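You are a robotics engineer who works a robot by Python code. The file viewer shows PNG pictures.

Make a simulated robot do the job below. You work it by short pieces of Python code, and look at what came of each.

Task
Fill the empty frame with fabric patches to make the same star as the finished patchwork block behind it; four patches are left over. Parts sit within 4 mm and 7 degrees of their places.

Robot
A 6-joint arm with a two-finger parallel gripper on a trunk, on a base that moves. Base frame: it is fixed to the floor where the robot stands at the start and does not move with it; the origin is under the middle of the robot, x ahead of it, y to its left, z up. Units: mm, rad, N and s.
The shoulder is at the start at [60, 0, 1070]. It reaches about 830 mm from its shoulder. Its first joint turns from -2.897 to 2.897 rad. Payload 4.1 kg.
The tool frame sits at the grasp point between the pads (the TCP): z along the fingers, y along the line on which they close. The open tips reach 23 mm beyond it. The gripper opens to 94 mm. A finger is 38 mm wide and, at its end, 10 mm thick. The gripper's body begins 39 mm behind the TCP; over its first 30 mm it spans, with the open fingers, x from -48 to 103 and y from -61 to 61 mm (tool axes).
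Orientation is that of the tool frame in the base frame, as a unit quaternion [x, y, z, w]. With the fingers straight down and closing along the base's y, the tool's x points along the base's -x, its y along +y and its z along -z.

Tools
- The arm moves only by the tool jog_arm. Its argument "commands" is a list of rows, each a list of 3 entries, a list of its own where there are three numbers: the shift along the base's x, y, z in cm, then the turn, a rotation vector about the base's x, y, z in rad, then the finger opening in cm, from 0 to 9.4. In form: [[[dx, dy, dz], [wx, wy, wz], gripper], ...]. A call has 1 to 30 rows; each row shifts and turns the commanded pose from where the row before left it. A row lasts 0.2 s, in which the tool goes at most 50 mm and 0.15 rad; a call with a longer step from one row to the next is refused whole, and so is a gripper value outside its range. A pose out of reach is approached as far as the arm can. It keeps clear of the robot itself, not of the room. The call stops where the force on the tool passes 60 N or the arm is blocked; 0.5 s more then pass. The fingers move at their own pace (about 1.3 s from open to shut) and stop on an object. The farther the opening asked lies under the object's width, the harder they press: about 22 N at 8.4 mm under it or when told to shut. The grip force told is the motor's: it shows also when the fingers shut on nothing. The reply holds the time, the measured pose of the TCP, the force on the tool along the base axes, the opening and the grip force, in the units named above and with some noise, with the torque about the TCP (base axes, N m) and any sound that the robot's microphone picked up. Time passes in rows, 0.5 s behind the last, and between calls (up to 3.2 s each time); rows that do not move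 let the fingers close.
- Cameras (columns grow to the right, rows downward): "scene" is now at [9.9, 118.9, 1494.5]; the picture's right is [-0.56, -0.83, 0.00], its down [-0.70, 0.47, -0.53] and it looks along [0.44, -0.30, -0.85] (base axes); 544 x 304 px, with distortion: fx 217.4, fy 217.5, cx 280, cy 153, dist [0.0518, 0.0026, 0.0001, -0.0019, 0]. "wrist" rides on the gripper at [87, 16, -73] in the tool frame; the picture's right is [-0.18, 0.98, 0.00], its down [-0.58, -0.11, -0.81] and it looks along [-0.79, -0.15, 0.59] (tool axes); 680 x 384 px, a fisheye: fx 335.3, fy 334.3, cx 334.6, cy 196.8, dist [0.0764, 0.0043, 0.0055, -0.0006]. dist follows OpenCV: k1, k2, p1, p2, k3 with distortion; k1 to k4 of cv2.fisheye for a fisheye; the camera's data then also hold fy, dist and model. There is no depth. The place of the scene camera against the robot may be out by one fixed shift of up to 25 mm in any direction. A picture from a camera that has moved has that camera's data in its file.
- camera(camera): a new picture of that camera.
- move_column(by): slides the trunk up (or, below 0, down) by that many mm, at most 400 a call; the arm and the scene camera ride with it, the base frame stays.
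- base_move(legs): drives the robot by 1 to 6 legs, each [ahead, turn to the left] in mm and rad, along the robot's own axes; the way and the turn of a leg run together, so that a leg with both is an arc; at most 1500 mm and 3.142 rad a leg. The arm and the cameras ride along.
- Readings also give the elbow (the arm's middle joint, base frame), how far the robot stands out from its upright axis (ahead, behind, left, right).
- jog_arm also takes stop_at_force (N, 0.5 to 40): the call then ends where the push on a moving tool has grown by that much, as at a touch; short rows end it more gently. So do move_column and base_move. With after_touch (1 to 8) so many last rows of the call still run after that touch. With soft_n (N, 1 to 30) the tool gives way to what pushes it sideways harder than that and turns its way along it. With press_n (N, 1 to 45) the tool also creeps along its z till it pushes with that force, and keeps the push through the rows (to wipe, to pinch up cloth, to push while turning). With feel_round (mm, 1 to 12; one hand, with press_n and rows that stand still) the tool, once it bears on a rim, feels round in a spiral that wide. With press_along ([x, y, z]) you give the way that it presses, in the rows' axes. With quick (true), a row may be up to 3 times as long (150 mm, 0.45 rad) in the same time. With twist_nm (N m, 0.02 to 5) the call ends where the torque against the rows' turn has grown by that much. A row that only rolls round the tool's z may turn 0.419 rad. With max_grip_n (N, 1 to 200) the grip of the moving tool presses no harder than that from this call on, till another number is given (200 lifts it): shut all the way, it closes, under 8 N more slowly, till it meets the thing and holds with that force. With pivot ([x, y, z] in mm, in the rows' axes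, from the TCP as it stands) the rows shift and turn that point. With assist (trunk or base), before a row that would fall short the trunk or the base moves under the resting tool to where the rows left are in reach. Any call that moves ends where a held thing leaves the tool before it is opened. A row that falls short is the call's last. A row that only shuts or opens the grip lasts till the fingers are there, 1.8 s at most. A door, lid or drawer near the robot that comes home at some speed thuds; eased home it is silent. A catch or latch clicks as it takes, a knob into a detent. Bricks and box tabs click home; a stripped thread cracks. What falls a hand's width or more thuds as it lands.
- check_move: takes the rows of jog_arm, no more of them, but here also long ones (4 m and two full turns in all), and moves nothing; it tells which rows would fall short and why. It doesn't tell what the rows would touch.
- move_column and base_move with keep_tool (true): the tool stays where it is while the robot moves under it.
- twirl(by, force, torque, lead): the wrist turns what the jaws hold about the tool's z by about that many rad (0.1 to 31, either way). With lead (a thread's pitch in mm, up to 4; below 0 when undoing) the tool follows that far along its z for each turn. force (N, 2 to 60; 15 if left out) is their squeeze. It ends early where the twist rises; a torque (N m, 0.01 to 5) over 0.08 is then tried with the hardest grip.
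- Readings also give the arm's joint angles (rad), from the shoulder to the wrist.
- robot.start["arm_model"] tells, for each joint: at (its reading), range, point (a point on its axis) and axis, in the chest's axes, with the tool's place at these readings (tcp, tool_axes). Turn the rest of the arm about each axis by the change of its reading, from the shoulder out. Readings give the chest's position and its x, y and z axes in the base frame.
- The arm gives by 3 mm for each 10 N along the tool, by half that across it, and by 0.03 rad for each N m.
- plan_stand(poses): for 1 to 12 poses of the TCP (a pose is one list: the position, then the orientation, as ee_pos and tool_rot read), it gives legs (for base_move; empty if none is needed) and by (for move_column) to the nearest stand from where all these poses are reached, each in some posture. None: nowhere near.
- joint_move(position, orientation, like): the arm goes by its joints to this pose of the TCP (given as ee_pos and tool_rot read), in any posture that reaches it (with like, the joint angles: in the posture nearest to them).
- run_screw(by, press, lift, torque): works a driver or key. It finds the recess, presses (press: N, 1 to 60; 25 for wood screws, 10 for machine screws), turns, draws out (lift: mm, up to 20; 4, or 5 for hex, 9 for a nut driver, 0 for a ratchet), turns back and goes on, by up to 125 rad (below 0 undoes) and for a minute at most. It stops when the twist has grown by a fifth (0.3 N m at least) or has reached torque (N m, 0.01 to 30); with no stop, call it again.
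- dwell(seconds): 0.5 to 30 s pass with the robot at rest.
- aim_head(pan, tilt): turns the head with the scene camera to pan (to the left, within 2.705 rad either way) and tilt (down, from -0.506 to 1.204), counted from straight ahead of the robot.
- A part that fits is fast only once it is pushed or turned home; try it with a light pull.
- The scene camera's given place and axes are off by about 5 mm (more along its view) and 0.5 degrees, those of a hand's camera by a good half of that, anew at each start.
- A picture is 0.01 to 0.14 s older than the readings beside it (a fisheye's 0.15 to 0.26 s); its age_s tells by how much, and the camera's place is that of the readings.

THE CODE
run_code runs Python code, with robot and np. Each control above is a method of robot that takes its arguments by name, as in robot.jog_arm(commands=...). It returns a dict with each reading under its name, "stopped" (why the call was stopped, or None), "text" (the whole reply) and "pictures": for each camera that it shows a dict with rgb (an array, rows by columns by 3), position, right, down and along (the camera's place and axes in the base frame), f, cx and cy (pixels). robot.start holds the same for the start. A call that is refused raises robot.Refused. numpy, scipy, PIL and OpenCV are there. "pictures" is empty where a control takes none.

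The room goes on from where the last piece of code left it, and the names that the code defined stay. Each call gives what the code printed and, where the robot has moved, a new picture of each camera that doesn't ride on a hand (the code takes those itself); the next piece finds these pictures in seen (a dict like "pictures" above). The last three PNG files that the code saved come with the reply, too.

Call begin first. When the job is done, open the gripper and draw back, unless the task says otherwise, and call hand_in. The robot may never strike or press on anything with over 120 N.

Request:
begin()

```text
The code runs in /workdir/runs/start0.
clock: 0.0
ee_pos: [365.9, -313.4, 1063.7]
tool_rot: [0.0, 1.0, 0.0, -0.001]
contact_force: [-0.3, 0.3, -0.2]
wrist_torque: [0.01, -0.01, 0.0]
width: 93.9
grasp_force: 0.1
joint angles: [0.798, 0.278, 0.0, 1.759, 0.0, 1.105, -0.798]
elbow: [144.7, -85.4, 1361.1]
trunk travel left (down, up): [-500.0, 90.0]
robot x, y, heading: [0.8, 0.5, 0.003]
stands out: [419.0, 255.0, 268.0, 374.0]
chest position: [0.6, 0.2, 1069.8]
chest axes: [[1.0, 0.0, 0.0], [0.0, 1.0, 0.0], [0.0, 0.0, 1.0]]
head pan, tilt: [-0.597, 1.007]
at 0 s; pictures: scene
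```

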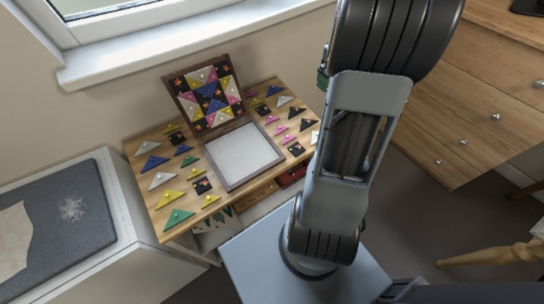

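```python
import numpy as np, cv2, json
from PIL import Image
def show(d,ind=0):
    for k,v in d.items():
        if isinstance(v,dict):
            print(' '*ind+k+':'); show(v,ind+2)
        elif isinstance(v,np.ndarray) and v.size>50: print(' '*ind+k,v.shape)
        else: print(' '*ind+k,v)
show(robot.start)
r=robot.camera(camera='wrist'); show(r)
Image.fromarray(r['pictures']['wrist']['rgb']).save('w.png')
s=robot.start['pictures']['scene']['rgb']
Image.fromarray(s[40:250,110:340]).resize((1150,1050),Image.LANCZOS).save('s.png')
```

```text
stopped None
text clock: 0.0
ee_pos: [365.9, -313.4, 1063.7]
tool_rot: [0.0, 1.0, 0.0, -0.001]
contact_force: [-0.3, 0.3, -0.2]
wrist_torque: [0.01, -0.01, 0.0]
width: 93.9
grasp_force: 0.1
joint angles: [0.798, 0.278, 0.0, 1.759, 0.0, 1.105, -0.798]
elbow: [144.7, -85.4, 1361.1]
trunk travel left (down, up): [-500.0, 90.0]
robot x, y, heading: [0.8, 0.5, 0.003]
stands out: [419.0, 255.0, 268.0, 374.0]
chest position: [0.6, 0.2, 1069.8]
chest axes: [[1.0, 0.0, 0.0], [0.0, 1.0, 0.0], [0.0, 0.0, 1.0]]
head pan, tilt: [-0.597, 1.007]
clock 0.0
ee_pos [365.9, -313.4, 1063.7]
tool_rot [0.0, 1.0, 0.0, -0.001]
contact_force [-0.3, 0.3, -0.2]
wrist_torque [0.01, -0.01, 0.0]
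width 93.9
grasp_force 0.1
joint angles [0.798, 0.278, 0.0, 1.759, 0.0, 1.105, -0.798]
elbow [144.7, -85.4, 1361.1]
trunk travel left (down, up) [-500.0, 90.0]
robot x, y, heading [0.8, 0.5, 0.003]
stands out [419.0, 255.0, 268.0, 374.0]
chest position [0.6, 0.2, 1069.8]
chest axes [[1.0, 0.0, 0.0], [0.0, 1.0, 0.0], [0.0, 0.0, 1.0]]
head pan, tilt [-0.597, 1.007]
pictures:
  scene:
    position [   9.9  118.9 1494.5]
    right [-0.5616 -0.8274  0.    ]
    down [-0.6994  0.4747 -0.5343]
    along [ 0.4421 -0.3001 -0.8453]
    f 217.4
    cx 280.0
    cy 153.0
    fy 217.5
    dist [ 0.0518  0.0026  0.0001 -0.0019  0.    ]
    model radial
    age_s 0.033
    rgb (304, 544, 3)
  wrist:
    position [ 279.9 -296.6 1136.6]
    right [ 1.848e-01  9.827e-01 -8.000e-04]
    down [ 0.5821 -0.1088  0.8058]
    along [ 0.7918 -0.1494 -0.5922]
    f 335.3
    cx 334.6
    cy 196.8
    fy 334.3
    dist [ 0.0764  0.0043  0.0055 -0.0006]
    model fisheye
    age_s 0.184
    rgb (384, 680, 3)
arm_model:
  at [0.79692, 0.27768, 0.0, 1.75912, 0.0, 1.10479, -0.79709]
  range [[-2.86234, 2.86234], [-1.46608, 2.05949], [0.0, 0.0], [0.03491, 2.56563], [-2.86234, 2.86234], [-2.00713, 2.00713], [-3.00197, 3.00197]]
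  point [[60.0, 0.0, -160.8], [60.0, 0.0, 0.1], [78.0, -18.3, 90.1], [144.2, -86.1, 290.4], [222.8, -166.6, 274.3], [365.8, -313.0, 171.4], [365.8, -313.0, 101.4]]
  axis [[0.0, 0.0, -1.0], [0.7152, 0.6989, 0.0], [0.0, 0.0, 0.0], [0.7152, 0.6989, 0.0], [0.6243, -0.639, -0.4493], [0.7152, 0.6989, -0.0001], [0.0, -0.0001, -1.0]]
  slides [False, False, False, False, False, False, False]
  tcp [365.8, -313.0, -5.6]
  tool_axes [[-1.0, -0.0001, 0.0], [-0.0001, 1.0, -0.0001], [0.0, -0.0001, -1.0]]
stopped None
text taken
taken 
pictures:
  wrist:
    position [ 279.9 -296.6 1136.6]
    right [ 1.848e-01  9.827e-01 -8.000e-04]
    down [ 0.5821 -0.1088  0.8058]
    along [ 0.7918 -0.1494 -0.5922]
    f 335.3
    cx 334.6
    cy 196.8
    fy 334.3
    dist [ 0.0764  0.0043  0.0055 -0.0006]
    model fisheye
    age_s 0.184
    rgb (384, 680, 3)
at 0 s; pictures: w.png, s.png
```

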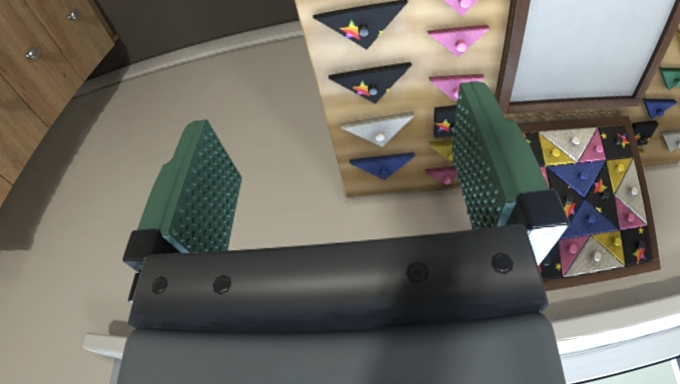

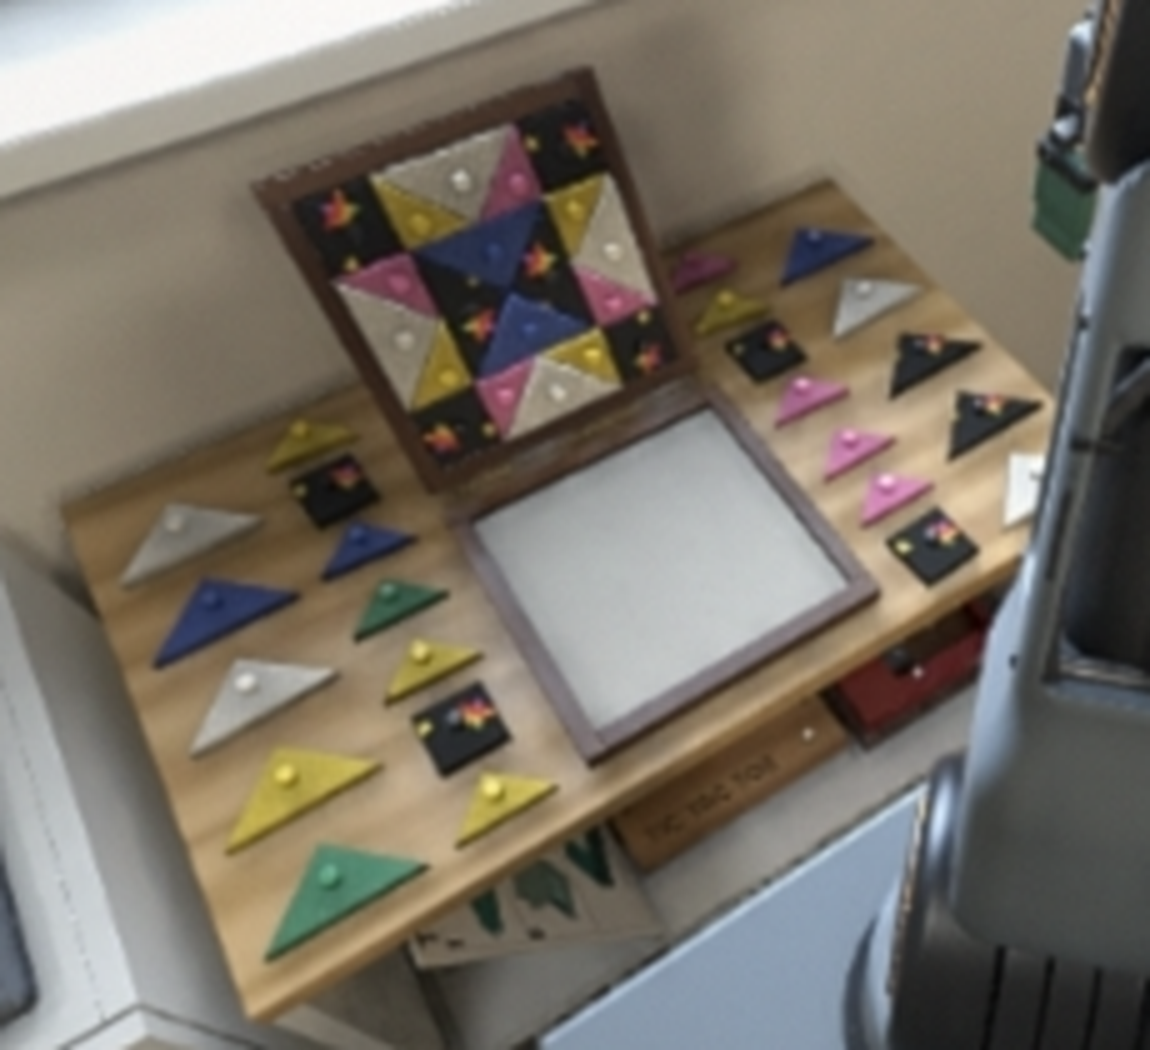

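```python
from scipy.spatial.transform import Rotation as Rot
from scipy.optimize import least_squares
import pickle, time
np.set_printoptions(precision=2,suppress=True,linewidth=160)
def camR(p):
    R=np.array([p['right'],p['down'],p['along']],float).T
    u,_,vt=np.linalg.svd(R); return u@vt
def K(p): return np.array([[p['f'],0,p['cx']],[0,p['fy'],p['cy']],[0,0,1.]])
def rays(p,uv):
    uv=np.array(uv,float).reshape(-1,1,2)
    if p['model']=='fisheye':
        x=(uv[:,0,0]-p['cx'])/p['f']; y=(uv[:,0,1]-p['cy'])/p['fy']
        td=np.hypot(x,y)+1e-12; t=td.copy(); k=p['dist']
        for _ in range(15):
            t=t-(t*(1+k[0]*t**2+k[1]*t**4+k[2]*t**6+k[3]*t**8)-td)/(1+3*k[0]*t**2+5*k[1]*t**4+7*k[2]*t**6+9*k[3]*t**8)
        d=np.c_[np.sin(t)*x/td,np.sin(t)*y/td,np.cos(t)]
    else:
        n=cv2.undistortPoints(uv,K(p),np.array(p['dist'],float))[:,0]
        d=np.c_[n,np.ones(len(n))]; d/=np.linalg.norm(d,axis=1)[:,None]
    return d@camR(p).T
def proj(p,X):
    X=np.array(X,float); sh=X.shape[:-1]
    c=(X.reshape(-1,3)-np.array(p['position']))@camR(p); k=p['dist']
    if p['model']=='fisheye':
        r=np.hypot(c[:,0],c[:,1])+1e-12; t=np.arctan2(r,c[:,2])
        td=t*(1+k[0]*t**2+k[1]*t**4+k[2]*t**6+k[3]*t**8)
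        x=td*c[:,0]/r; y=td*c[:,1]/r
    else:
        a=c[:,0]/c[:,2]; b=c[:,1]/c[:,2]; r2=a*a+b*b; g=1+k[0]*r2+k[1]*r2**2+k[4]*r2**3
        x=a*g+2*k[2]*a*b+k[3]*(r2+2*a*a); y=b*g+k[2]*(r2+2*b*b)+2*k[3]*a*b
    return np.c_[x*p['f']+p['cx'],y*p['fy']+p['cy']].reshape(sh+(2,))
def onz(p,uv,z):
    d=rays(p,uv); o=np.array(p['position']); return o+d*((z-o[2])/d[:,2])[:,None]
def tri(obs):
    A=np.zeros((3,3)); b=np.zeros(3)
    for p,uv in obs:
        d=rays(p,[uv])[0]; M=np.eye(3)-np.outer(d,d); A+=M; b+=M@np.array(p['position'])
    X=np.linalg.solve(A,b); return X,[np.round(proj(p,X)-uv,1) for p,uv in obs]
S0=robot.start['pictures']['scene']; W0=r['pictures']['wrist']
def s2(u,v): return (110+(u+.5)/5-.5,40+(v+.5)/5-.5)
for n,a,b in [('tablecorner',s2(832,180),(346,197)),('grey knob',s2(866,289),(380,137)),('pink',s2(803,385),(461,46)),('frame in',s2(707,408),(510,101)),('blue',s2(815,236),(383,171)),('sample top knob',s2(460,179),(597,256)),('sample bot',s2(558,392),(578,143))]:
    print(n,tri([(S0,a),(W0,b)]))
```

```text
tablecorner (array([ 760.53, -367.36,  785.07]), [array([0. , 0.9]), array([-0.5,  2.2])])
grey knob (array([ 595.58, -294.64,  812.93]), [array([0.2, 0.6]), array([0., 2.])])
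pink (array([ 498.19, -186.16,  817.77]), [array([4.4, 5.5]), array([ 7.2, 24.1])])
frame in (array([ 568.35, -115.77,  798.3 ]), [array([0.2, 0.5]), array([0.1, 1.7])])
blue (array([ 680.54, -296.84,  805.01]), [array([0.3, 1.3]), array([-0.3,  3.8])])
sample top knob (array([695.53, -13.88, 980.65]), [array([0.2, 1.6]), array([-0.8,  3.7])])
sample bot (array([618.09, -13.78, 837.71]), [array([0.1, 0.2]), array([-0. ,  0.6])])
at 0 s; pictures: none, as the robot has not moved
```

```python
ST={'r':robot.start,'g':9.4}
LOG=[]
def pose(r=None):
    r=r or ST['r']; return np.array(r['ee_pos'],float),Rot.from_quat(r['tool_rot'])
R0=Rot.from_quat([0,1,0,0])
def ori(yaw=0,tilt=0):
    # tilt>0: fingers lean toward the camera side, so the camera looks more straight down
    return Rot.from_euler('z',yaw,degrees=True)*Rot.from_euler('y',tilt,degrees=True)*R0
def rows_to(P,R,g,step=40,rstep=0.13,frm=None):
    p,q=frm or pose(); d=np.array(P,float)-p; w=(R*q.inv()).as_rotvec()
    n=int(max(1,np.ceil(np.linalg.norm(d)/step),np.ceil(np.linalg.norm(w)/rstep)))
    return [[(d/n/10).tolist(),(w/n).tolist(),g] for _ in range(n)]
def jog(rows,**kw):
    r=robot.jog_arm(commands=rows,**kw); ST['r']=r; ST['g']=rows[-1][2]
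    if r['stopped']: print('STOPPED',r['stopped'])
    for l in r['text'].split('\n'):
        if 'sound' in l.lower() or 'short' in l.lower(): print('!!',l)
    return r
def goto(P,R=None,g=None,step=40,rstep=0.13,**kw):
    g=ST['g'] if g is None else g; R=pose()[1] if R is None else R
    rows=rows_to(P,R,g,step,rstep)
    while rows:
        r=jog(rows[:30],**kw); rows=rows[30:]
        if r['stopped']: break
    return r
def brief(r=None):
    r=r or ST['r']; print('t',r['clock'],'pos',r['ee_pos'],'q',r['tool_rot'],'F',r['contact_force'],'w',r['width'],'gf',r['grasp_force'],'j',r['joint angles'])
PICS={}
def snap(name,wait=True):
    if wait:
        ST['r']=robot.dwell(seconds=0.5)
    p=robot.camera(camera='wrist')['pictures']['wrist']; p['ee']=pose(); p['width']=ST['r']['width']; PICS[name]=p; return p
def save(img,fn,s=1):
    im=Image.fromarray(img)
    if s!=1: im=im.resize((int(im.width*s),int(im.height*s)),Image.LANCZOS)
    im.save(fn)
print(robot.check_move(commands=rows_to([330,-14,1063],ori(0,0),9.4))['text'])
r=goto([330,-14,1063],ori(0,0)); print(r['text']); print(r['pictures'].keys())
p=snap('a0'); save(p['rgb'],'a0.png',2)
```

```text
every row is in reach
clock: 2.0
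ee_pos: [327.7, -12.3, 1059.6]
tool_rot: [0.0, 1.0, -0.003, 0.0]
contact_force: [-0.2, -0.4, 0.6]
wrist_torque: [0.0, -0.02, 0.03]
width: 93.9
grasp_force: 0.0
joint angles: [0.047, -0.236, 0.0, 2.354, -0.005, 1.021, -0.044]
elbow: [21.6, 1.0, 1382.4]
joints allow a turn about the tool's z of: [2.967, -2.967]
trunk travel left (down, up): [-500.0, 90.0]
robot x, y, heading: [0.8, 0.5, 0.003]
stands out: [376.0, 255.0, 268.0, 268.0]
chest position: [0.5, 0.3, 1069.8]
chest axes: [[1.0, 0.0, 0.0001], [0.0, 1.0, -0.0001], [-0.0001, 0.0001, 1.0]]
head pan, tilt: [-0.597, 1.007]
dict_keys([])
at 3 s; pictures: scene, a0.png
```

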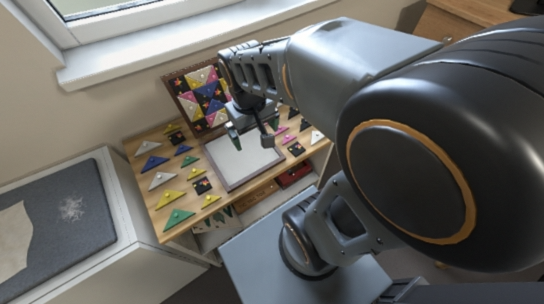

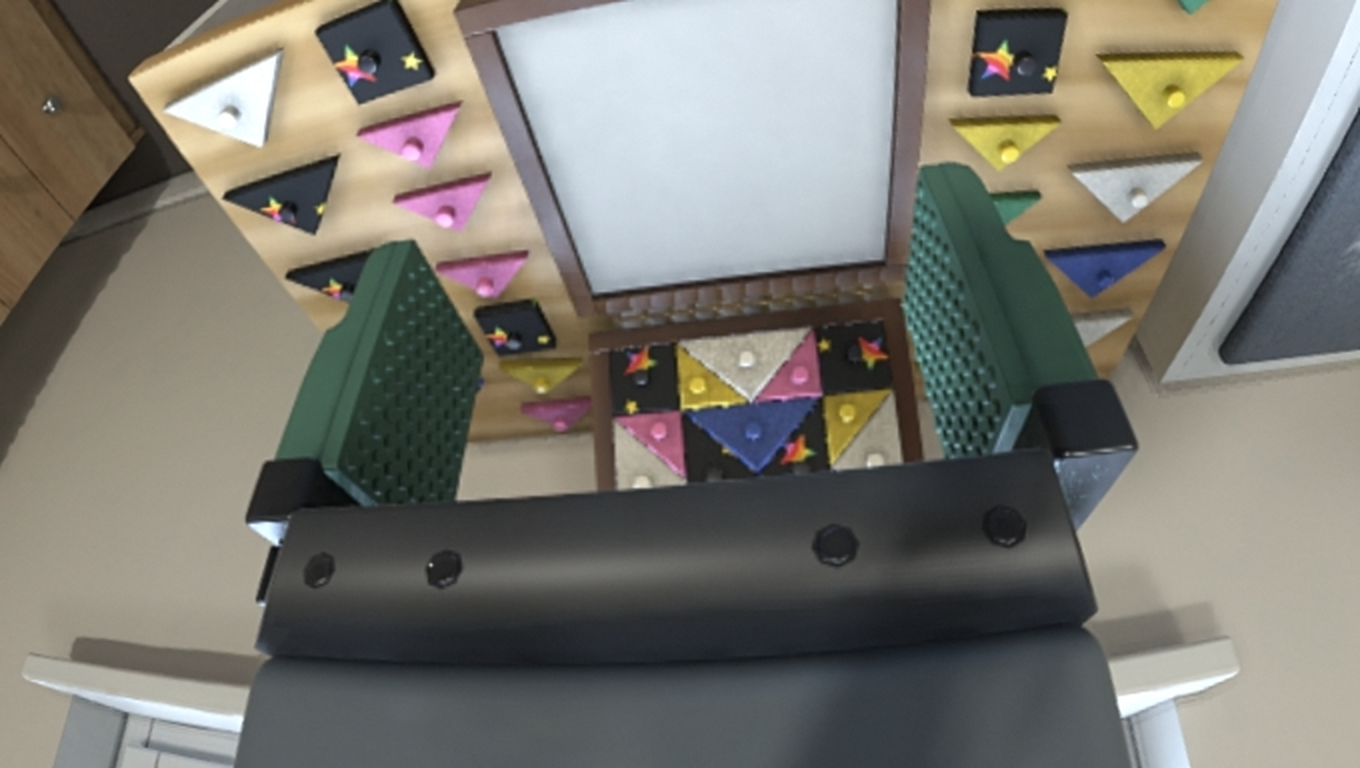

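```python
brief()
for n,P,R in [('a1',[430,-14,1000],ori(0,28)),('a2',[450,200,1000],ori(0,28)),('a3',[450,-240,1000],ori(0,28))]:
    print(robot.check_move(commands=rows_to(P,R,9.4))['text'])
    r=goto(P,R); brief(); p=snap(n); brief(); save(p['rgb'][::-1,::-1],n+'.png',2)
```

```text
t 2.6 pos [328.1, -12.7, 1059.5] q [0.0, 1.0, 0.0, 0.0] F [-0.2, -0.1, -0.2] w 93.9 gf 0.1 j [0.051, -0.234, 0.0, 2.354, 0.0, 1.023, -0.051]
every row is in reach
t 3.9 pos [427.7, -16.3, 1000.9] q [0.001, 0.97, 0.001, -0.243] F [-0.3, -0.5, 0.2] w 93.9 gf 0.0 j [0.037, 0.438, 0.0, 1.801, -0.016, 1.393, -0.028]
t 4.4 pos [427.6, -16.4, 1000.3] q [0.0, 0.97, 0.0, -0.242] F [1.1, -0.1, -0.9] w 93.9 gf 0.1 j [0.037, 0.436, 0.0, 1.801, -0.017, 1.391, -0.028]
every row is in reach
t 6.0 pos [454.4, 201.3, 1006.7] q [0.001, 0.971, -0.002, -0.241] F [-0.3, 0.5, -0.2] w 93.9 gf 0.0 j [-0.401, 0.62, 0.0, 1.487, 0.183, 1.492, 0.346]
t 6.5 pos [455.1, 202.9, 1005.5] q [0.001, 0.971, 0.0, -0.241] F [-0.7, 0.5, -0.1] w 93.9 gf 0.1 j [-0.4, 0.62, 0.0, 1.487, 0.185, 1.491, 0.344]
every row is in reach
t 9.4 pos [450.7, -240.9, 998.8] q [0.001, 0.971, 0.0, -0.241] F [0.0, -0.5, -0.1] w 93.9 gf 0.1 j [0.469, 0.668, 0.0, 1.428, -0.213, 1.491, -0.403]
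t 9.9 pos [450.7, -240.9, 998.8] q [0.001, 0.971, 0.0, -0.241] F [-0.1, 0.1, 0.2] w 93.9 gf 0.2 j [0.469, 0.667, 0.0, 1.429, -0.215, 1.491, -0.401]
at 10 s; pictures: scene, a1.png, a2.png, a3.png
```

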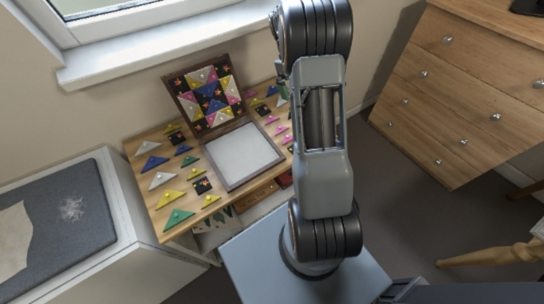

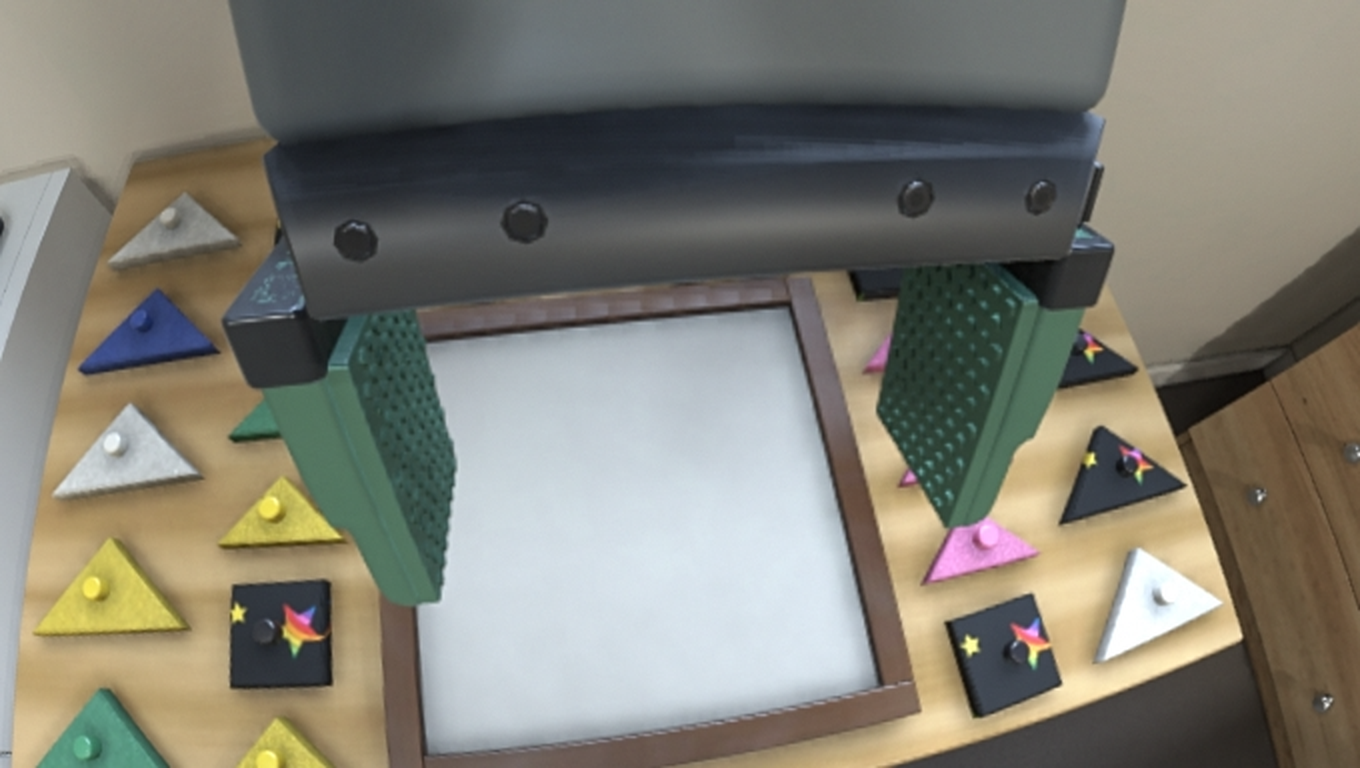

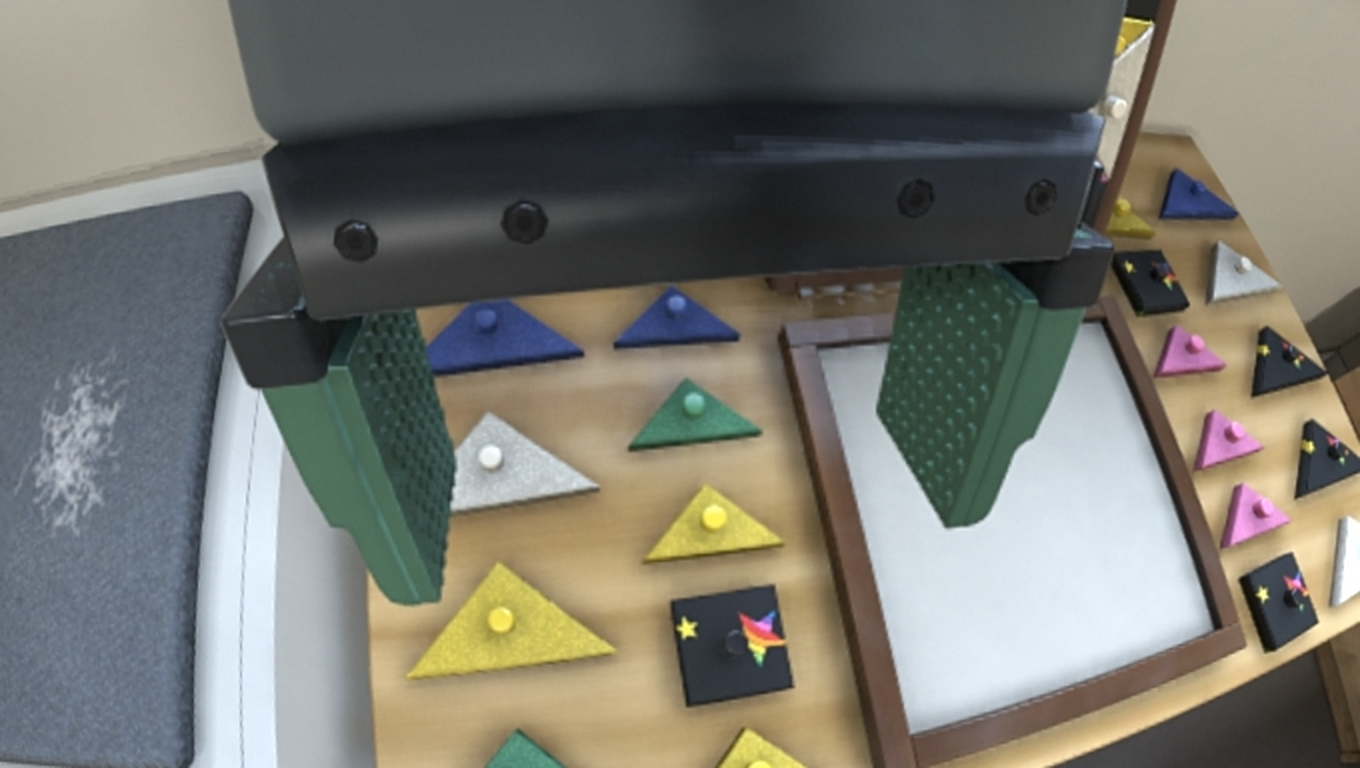

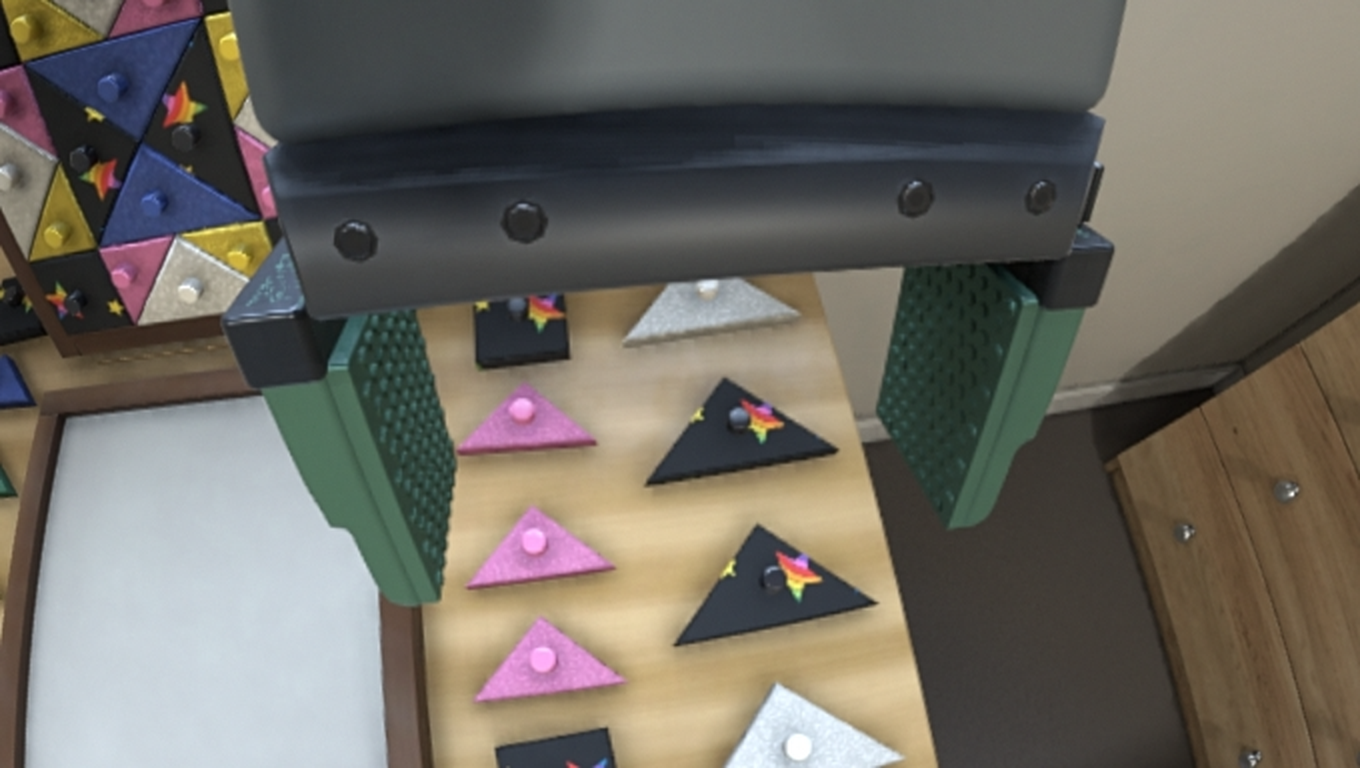

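```python
r=goto([470,-30,1050],ori(10,-12)); brief()
for i in range(3):
    r=goto([470,-30,1050],ori(10,-12)); brief()
p=snap('s1'); save(p['rgb'][::-1,::-1],'s1.png',2)
r=goto([490,-30,1000],ori(10,-18)); brief()
p=snap('s2'); save(p['rgb'][::-1,::-1],'s2.png',2)
```

```text
t 11.6 pos [471.2, -30.3, 1050.2] q [-0.088, 0.991, 0.006, 0.102] F [-0.1, -0.4, 0.2] w 93.9 gf 0.0 j [0.093, 0.12, 0.0, 2.023, 0.068, 0.801, -0.312]
t 12.0 pos [468.8, -29.4, 1049.5] q [-0.087, 0.991, 0.011, 0.105] F [-0.1, 0.7, -0.5] w 93.9 gf 0.0 j [0.099, 0.115, 0.0, 2.033, 0.082, 0.792, -0.326]
t 12.5 pos [469.2, -31.4, 1048.8] q [-0.087, 0.991, 0.011, 0.104] F [-0.3, 1.1, 0.0] w 93.9 gf 0.0 j [0.099, 0.119, 0.0, 2.03, 0.082, 0.792, -0.328]
t 13.1 pos [467.9, -29.2, 1050.1] q [-0.087, 0.991, 0.011, 0.105] F [0.7, -0.3, -0.3] w 93.9 gf 0.1 j [0.096, 0.115, 0.0, 2.03, 0.082, 0.796, -0.323]
t 14.4 pos [493.2, -29.4, 1001.7] q [-0.088, 0.984, 0.008, 0.154] F [-0.3, -0.1, -0.3] w 93.9 gf 0.0 j [0.099, 0.227, 0.0, 2.07, 0.145, 0.546, -0.389]
at 15 s; pictures: scene, s1.png, s2.png
```

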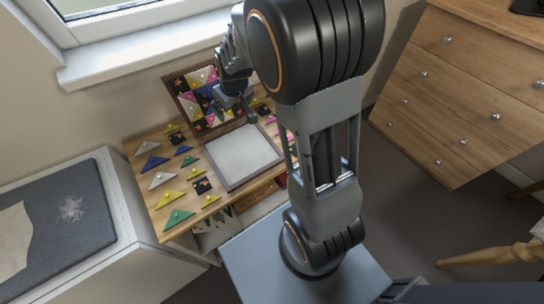

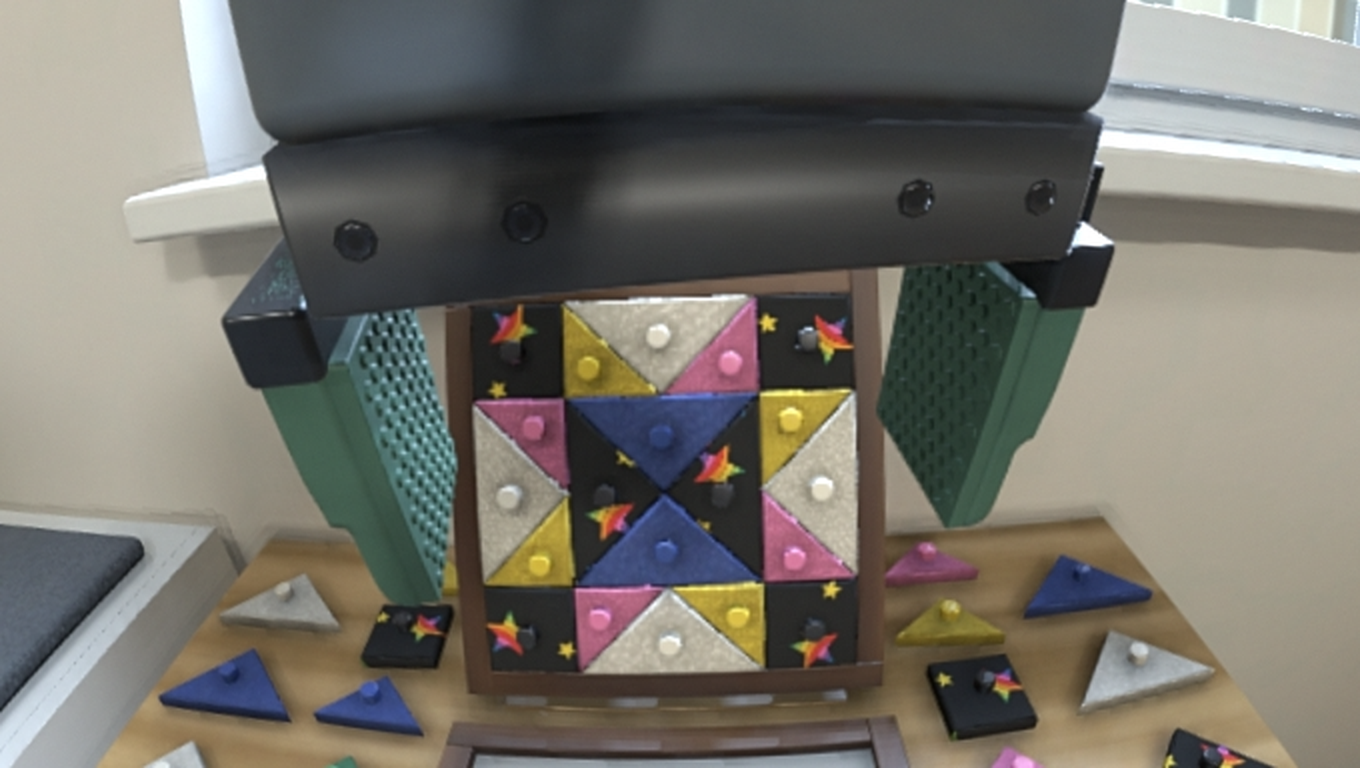

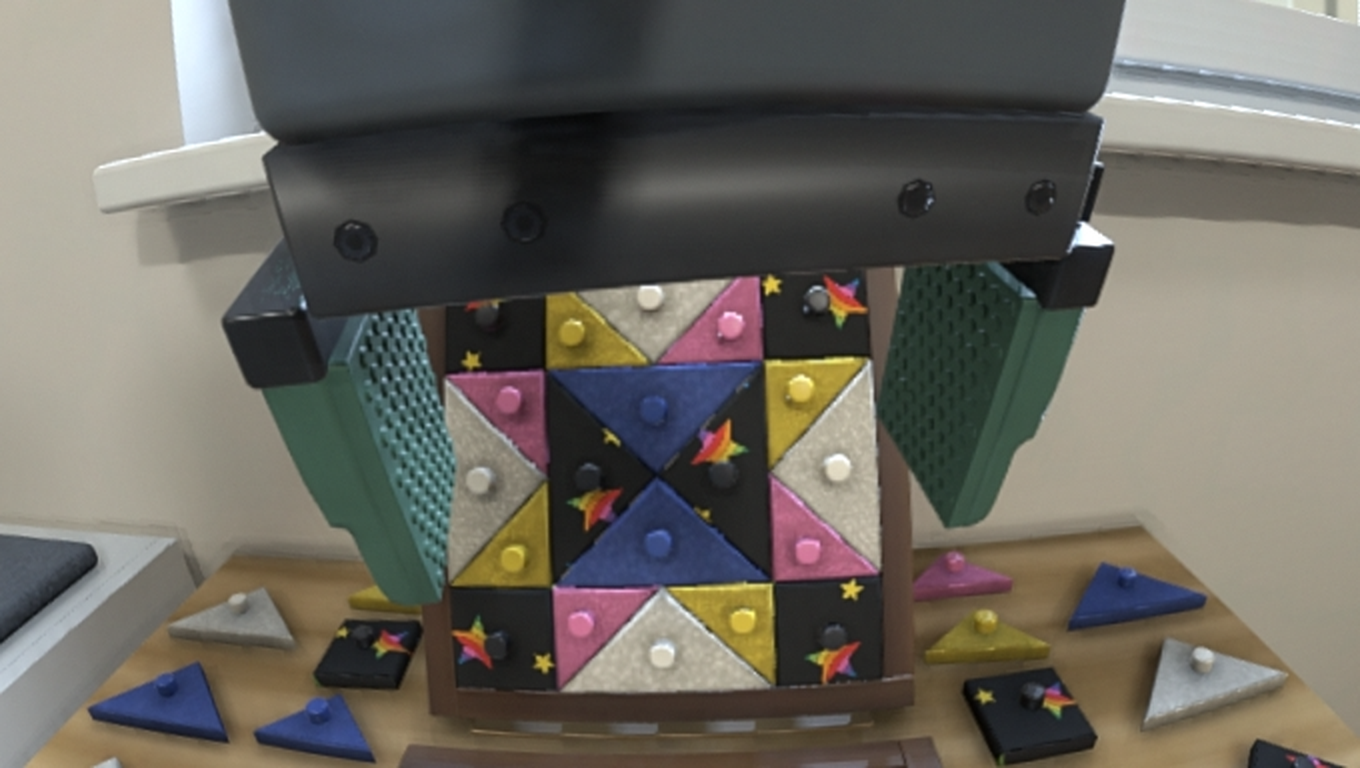

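```python
r=goto([450,-14,960],ori(0,10)); brief()
for i in range(3):
    jog([[[0,0,0],[0,0,0],9.4]]); brief()
for d in [(0.1,0,0),(0.1,0,0),(0.1,0,0),(-0.1,0,0),(-0.1,0,0),(-0.1,0,0),(0,0.1,0),(0,0.1,0),(0,0.1,0),(0,-0.1,0),(0,-0.1,0),(0,-0.1,0)]:
    jog([[list(d),[0,0,0],9.4]]); print(d,end=' '); brief()
p=snap('c0'); brief(); save(p['rgb'][::-1,::-1],'c0.png',2)
```

```text
t 16.2 pos [449.7, -15.4, 959.9] q [0.003, 0.997, 0.001, -0.083] F [-0.2, 0.5, 0.0] w 93.9 gf 0.1 j [0.037, 0.394, 0.0, 1.955, -0.005, 0.96, -0.028]
t 16.5 pos [449.7, -15.4, 959.9] q [0.003, 0.997, 0.001, -0.083] F [-0.7, 0.4, 0.4] w 93.9 gf 0.1 j [0.037, 0.394, 0.0, 1.955, -0.005, 0.96, -0.028]
t 16.8 pos [449.6, -15.4, 960.0] q [0.003, 0.997, 0.001, -0.083] F [-0.3, -0.2, -0.1] w 93.9 gf 0.0 j [0.037, 0.394, 0.0, 1.955, -0.005, 0.96, -0.03]
t 17.1 pos [449.6, -15.4, 960.0] q [0.003, 0.997, 0.001, -0.083] F [-0.6, 0.0, 0.2] w 93.9 gf 0.1 j [0.037, 0.394, 0.0, 1.955, -0.003, 0.96, -0.03]
(0.1, 0, 0) t 17.4 pos [449.6, -15.4, 960.0] q [0.003, 0.997, 0.001, -0.083] F [-1.2, -0.1, 0.2] w 93.9 gf 0.1 j [0.037, 0.394, 0.0, 1.955, -0.003, 0.96, -0.03]
(0.1, 0, 0) t 18.1 pos [451.2, -15.0, 959.0] q [0.003, 0.997, 0.001, -0.083] F [0.0, 0.3, 0.3] w 93.9 gf 0.0 j [0.037, 0.398, 0.0, 1.95, -0.003, 0.96, -0.03]
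(0.1, 0, 0) t 18.5 pos [452.2, -14.1, 958.5] q [0.003, 0.997, 0.001, -0.083] F [0.9, 0.1, 0.4] w 93.9 gf 0.1 j [0.037, 0.401, 0.0, 1.944, -0.003, 0.962, -0.028]
(-0.1, 0, 0) t 18.8 pos [452.1, -14.1, 958.5] q [0.003, 0.997, 0.001, -0.083] F [0.2, 0.2, 0.5] w 93.9 gf 0.0 j [0.037, 0.401, 0.0, 1.944, -0.003, 0.962, -0.028]
(-0.1, 0, 0) t 19.4 pos [449.6, -14.4, 958.2] q [0.003, 0.997, 0.001, -0.082] F [-0.7, -0.4, 0.1] w 93.9 gf 0.0 j [0.037, 0.396, 0.0, 1.953, -0.005, 0.958, -0.03]
(-0.1, 0, 0) t 19.9 pos [447.8, -14.2, 958.0] q [0.003, 0.997, 0.001, -0.083] F [0.1, 0.3, 0.2] w 93.9 gf 0.1 j [0.035, 0.394, 0.0, 1.957, -0.003, 0.958, -0.028]
(0, 0.1, 0) t 20.4 pos [448.5, -12.7, 958.9] q [0.003, 0.997, 0.001, -0.083] F [0.1, 0.4, 1.1] w 93.9 gf 0.1 j [0.031, 0.394, 0.0, 1.958, -0.003, 0.956, -0.024]
(0, 0.1, 0) t 21.0 pos [448.1, -10.6, 958.7] q [0.002, 0.997, 0.001, -0.083] F [-0.6, 0.2, -0.6] w 93.9 gf 0.1 j [0.028, 0.393, 0.0, 1.958, -0.003, 0.956, -0.021]
(0, 0.1, 0) t 21.2 pos [448.1, -10.8, 958.8] q [0.003, 0.997, 0.001, -0.083] F [1.1, 0.2, 0.2] w 93.9 gf 0.2 j [0.028, 0.393, 0.0, 1.958, -0.003, 0.956, -0.023]
(0, -0.1, 0) t 21.5 pos [448.1, -10.9, 958.8] q [0.003, 0.997, 0.001, -0.083] F [0.9, -0.4, -0.2] w 93.9 gf 0.1 j [0.028, 0.393, 0.0, 1.958, -0.003, 0.956, -0.023]
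(0, -0.1, 0) t 22.0 pos [448.3, -13.3, 959.5] q [0.003, 0.997, 0.001, -0.083] F [0.8, -0.1, -0.2] w 93.9 gf 0.1 j [0.031, 0.394, 0.0, 1.958, -0.003, 0.956, -0.024]
(0, -0.1, 0) t 22.4 pos [448.9, -13.8, 958.6] q [0.003, 0.997, 0.001, -0.083] F [0.4, -0.2, -0.9] w 93.9 gf 0.1 j [0.035, 0.394, 0.0, 1.957, -0.003, 0.956, -0.028]
t 22.9 pos [448.9, -13.7, 958.6] q [0.003, 0.997, 0.001, -0.083] F [0.0, 0.1, -0.5] w 93.9 gf 0.1 j [0.035, 0.394, 0.0, 1.957, -0.003, 0.956, -0.028]
at 23 s; pictures: scene, c0.png
```

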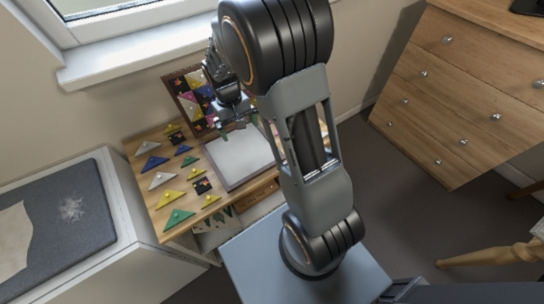

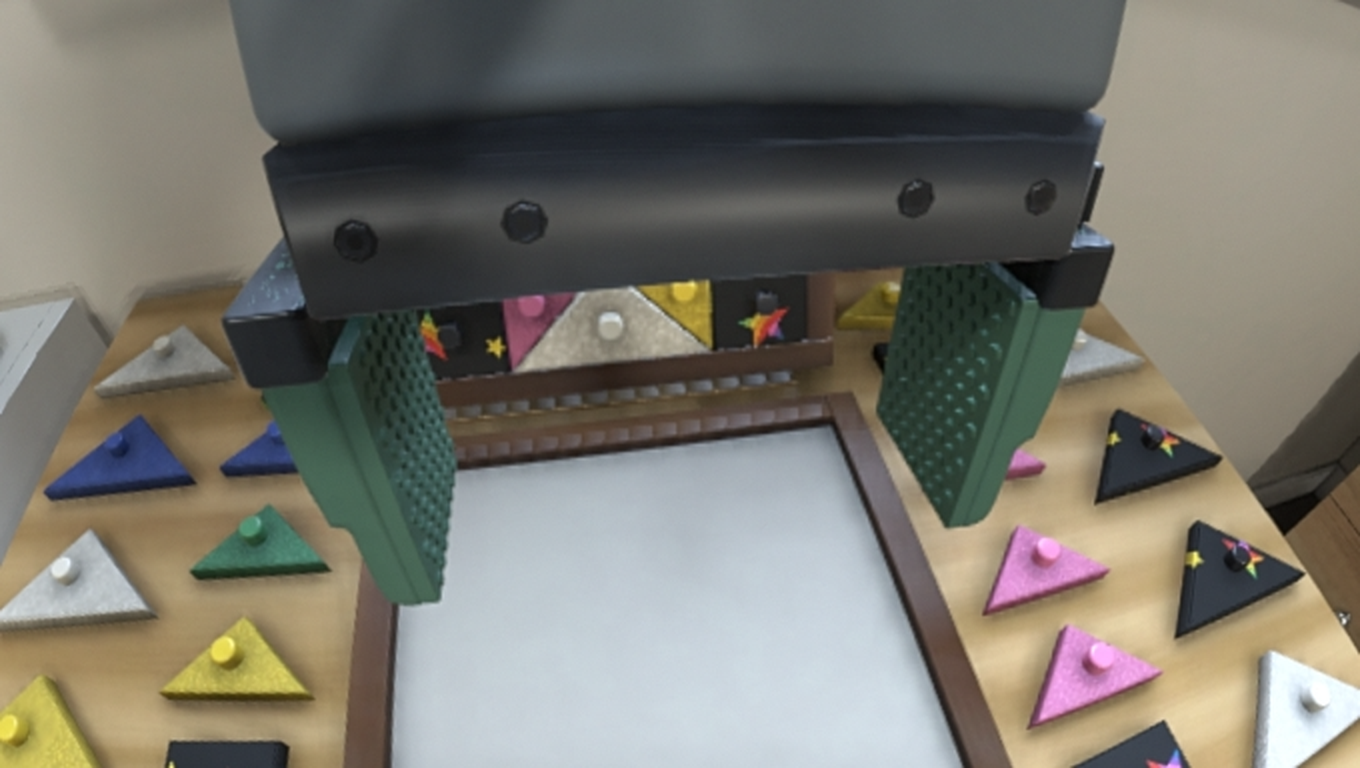

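```python
CMD={'p':np.array([449.2,-14.0,959.0]),'R':pose()[1]}
def jog(rows,**kw):
    r=robot.jog_arm(commands=rows,**kw); ST['r']=r; ST['g']=rows[-1][2]
    for d,w,g in rows:
        CMD['p']=CMD['p']+np.array(d)*10; CMD['R']=Rot.from_rotvec(w)*CMD['R']
    if r['stopped']:
        print('STOPPED',r['stopped']); CMD['p'],CMD['R']=pose()
    for l in r['text'].split('\n'):
        if 'sound' in l.lower() or 'short' in l.lower() or 'heard' in l.lower(): print('!!',l)
    return r
def err():
    p,q=pose(); return p-CMD['p'],np.degrees((q*CMD['R'].inv()).as_rotvec())
def goto(P,R=None,g=None,step=40,rstep=0.13,**kw):
    g=ST['g'] if g is None else g; R=CMD['R'] if R is None else R
    rows=rows_to(P,R,g,step,rstep,frm=(CMD['p'],CMD['R']))
    while rows:
        r=jog(rows[:30],**kw); rows=rows[30:]
        if r['stopped']: break
    return r
def chk(P,R): 
    return robot.check_move(commands=rows_to(P,R,9.4,frm=(CMD['p'],CMD['R']))[:30])['text']
E=[]
def view(n,P,R):
    t=chk(P,R)
    if 'every row is in reach' not in t: print(n,t); return
    goto(P,R); p=snap(n); e=err(); E.append(np.r_[e[0],e[1]]); print(n,e,ST['r']['joint angles'],ST['r']['chest position']); return p
view('c1',[470,-14,1010],ori(0,35))
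view('c2',[470,-14,1000],ori(45,20))
view('c3',[470,40,990],ori(90,15))
view('c4',[480,180,970],ori(90,30))
view('c5',[470,150,970],ori(45,25))
view('c6',[420,200,950],ori(0,30))
def sheet(names,fn,cols=2,s=1):
    ims=[PICS[n]['rgb'][::-1,::-1] for n in names if n in PICS]
    while len(ims)%cols: ims.append(np.zeros_like(ims[0]))
    save(np.vstack([np.hstack(ims[i:i+cols]) for i in range(0,len(ims),cols)]),fn,s)
sheet(['c1','c2','c3','c4','c5','c6'],'sh.png')
```

```text
c1 (array([-0.2, -1.1, -0.4]), array([0.  , 0.28, 0.  ])) [0.03, 0.609, 0.0, 1.529, -0.017, 1.62, -0.026] [0.6, 0.2, 1069.8]
c2 (array([-0.8,  0.1, -0.2]), array([-0.29,  0.21, -0.05])) [-0.065, 0.428, 0.0, 1.785, -0.25, 1.211, -0.6] [0.6, 0.2, 1069.8]
c3 (array([-0.1, -0.8,  0.9]), array([-0.27, -0.14,  0.18])) [-0.208, 0.34, 0.0, 1.934, -0.325, 0.948, -1.164] [0.6, 0.3, 1069.8]
c4 (array([-0.4,  2.7,  4.6]), array([-0.08, -0.08,  0.02])) [-0.576, 0.614, 0.0, 1.614, -0.461, 1.253, -0.773] [0.6, 0.3, 1069.8]
c5 (array([-0.7, -1.7,  1.2]), array([-0.14, -0.05, -0.04])) [-0.412, 0.627, 0.0, 1.578, -0.159, 1.349, -0.304] [0.6, 0.3, 1069.8]
c6 (array([0.4, 0.6, 0.4]), array([0.03, 0.38, 0.11])) [-0.417, 0.637, 0.0, 1.66, 0.211, 1.34, 0.314] [0.6, 0.3, 1069.8]
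at 37 s; pictures: scene, sh.png
```

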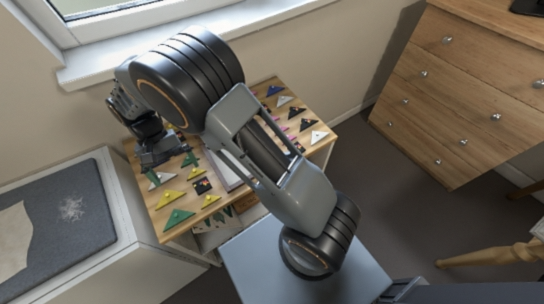

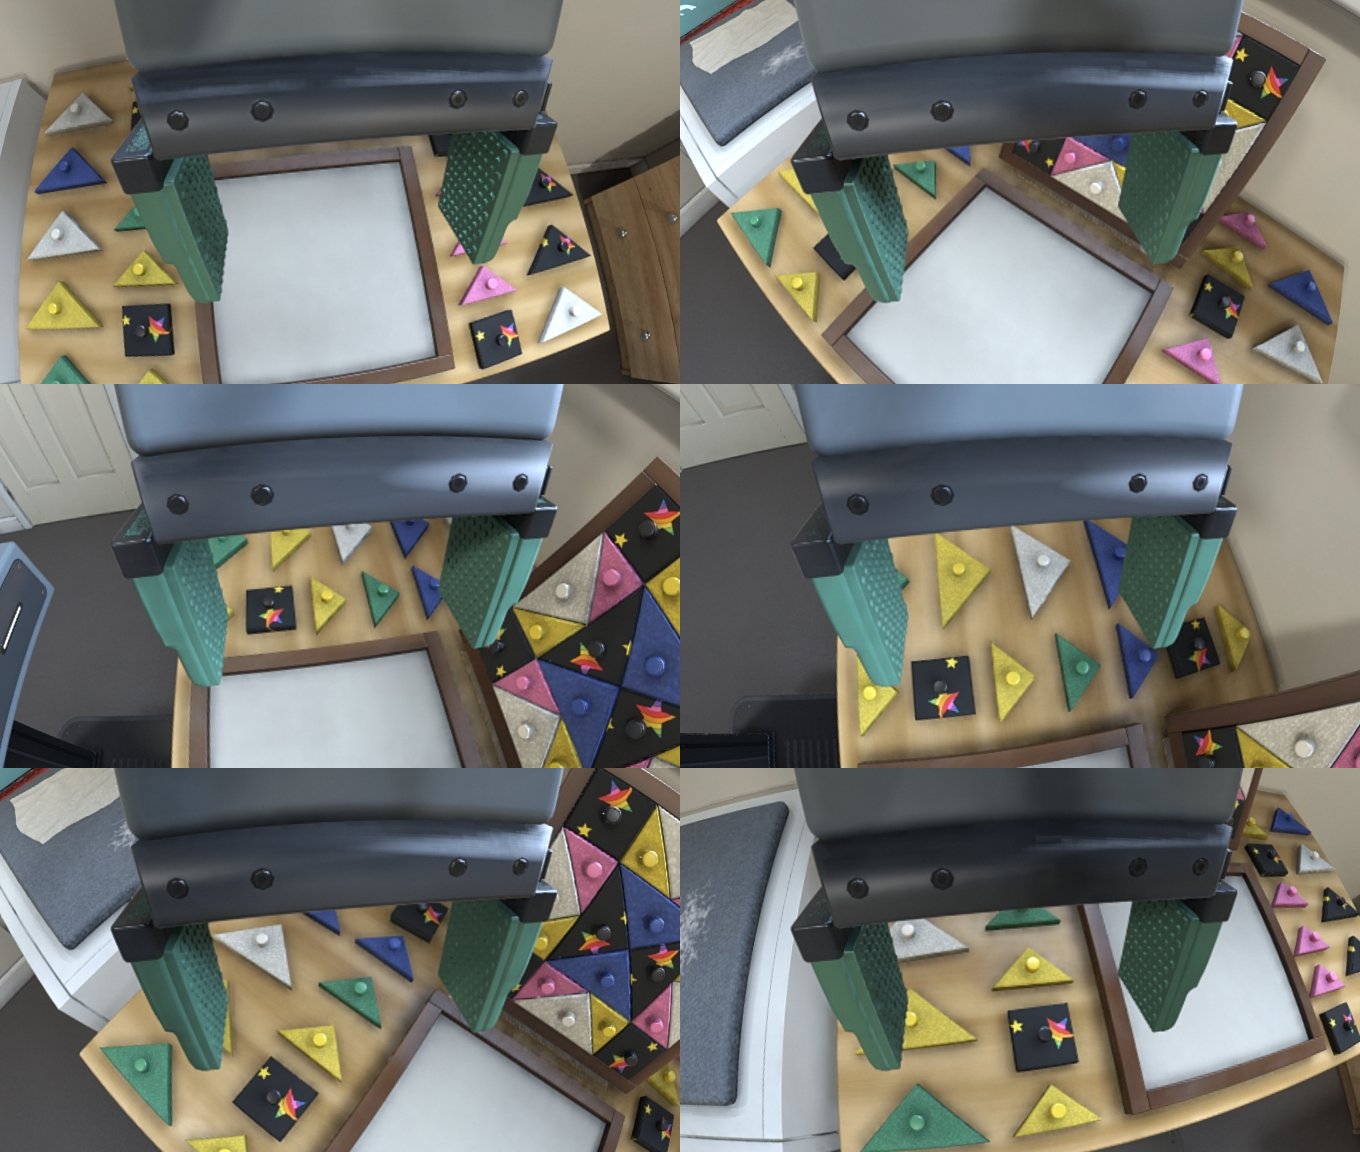

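```python
view('c7',[420,-14,1000],ori(-45,20))
view('c8',[450,-60,990],ori(-90,15))
view('c9',[470,-220,970],ori(-90,30))
view('c10',[470,-200,970],ori(-45,25))
view('c11',[420,-230,950],ori(0,30))
view('c12',[540,-240,940],ori(0,10))
sheet(['c7','c8','c9','c10','c11','c12'],'sh.png')
def f2(u,v): return (679-((u+.5)/2-.5),383-((v+.5)/2-.5))
print('sill L top',tri([(PICS['s1'],f2(125,200)),(PICS['s2'],f2(95,170)),(PICS['a0'],(1228/2,637/2+15)),(S0,(56,72))]))
print('sill L bot',tri([(PICS['s1'],f2(133,242)),(PICS['s2'],f2(103,213)),(PICS['a0'],(1228/2,637/2)),(S0,(60,85))]))
print('sample BR',tri([(PICS['s1'],f2(884,685)),(PICS['s2'],f2(914,706)),(PICS['c0'],f2(833,364))]))
print('sample BL',tri([(PICS['s1'],f2(468,694)),(PICS['s2'],f2(431,716)),(PICS['a3'],f2(63,357))]))
print('sample TR',tri([(PICS['c2'],(679-(1326-680),383-60)),(S0,s2(590,70))]))
```

```text
c7 (array([ 1.3, -2. ,  1.7]), array([ 0.14, -0.11, -0.04])) [0.147, 0.298, 0.0, 1.974, 0.227, 1.161, 0.518] [0.6, 0.2, 1069.8]
c8 (array([-0.9, -0.9,  0.2]), array([ 0.52, -0.1 ,  0.15])) [0.271, 0.304, 0.0, 1.993, 0.323, 0.942, 1.096] [0.6, 0.2, 1069.8]
c9 (array([-0.4, -1.5, -1.3]), array([ 0.33, -0.02,  0.08])) [0.651, 0.667, 0.0, 1.543, 0.431, 1.299, 0.721] [0.6, 0.1, 1069.8]
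c10 (array([ 0. , -1.5,  0.7]), array([-0.  ,  0.13,  0.2 ])) [0.499, 0.696, 0.0, 1.459, 0.119, 1.412, 0.239] [0.6, 0.2, 1069.8]
c11 (array([-0.4,  0.3,  1.4]), array([-0.14,  0.49, -0.08])) [0.473, 0.674, 0.0, 1.592, -0.237, 1.361, -0.363] [0.6, 0.2, 1069.8]
c12 (array([-0.7, -0.6, -1.3]), array([-0. ,  0.1,  0. ])) [0.44, 0.834, 0.0, 1.269, -0.08, 1.199, -0.405] [0.6, 0.2, 1069.8]
sill L top (array([ 740.14,  330.72, 1079.86]), [array([-5.,  4.]), array([-6.5,  3.2]), array([2.8, 7.6]), array([2.6, 9.8])])
sill L bot (array([ 748.75,  344.79, 1050.49]), [array([-3.1,  3.9]), array([-3.6,  1.1]), array([1.8, 3.7]), array([1.6, 5.6])])
sample BR (array([ 623.15, -134.39,  779.29]), [array([ 0.4, -0.4]), array([-1.4, -0.7]), array([0.8, 1. ])])
sample BL (array([620.18, 111.81, 784.63]), [array([0.2, 0.1]), array([-0.5, -0.8]), array([0.4, 0.4])])
sample TR (array([ 744.05, -141.47,  996.01]), [array([-1.6, -0.8]), array([-0.4,  0.1])])
at 50 s; pictures: scene, sh.png
```

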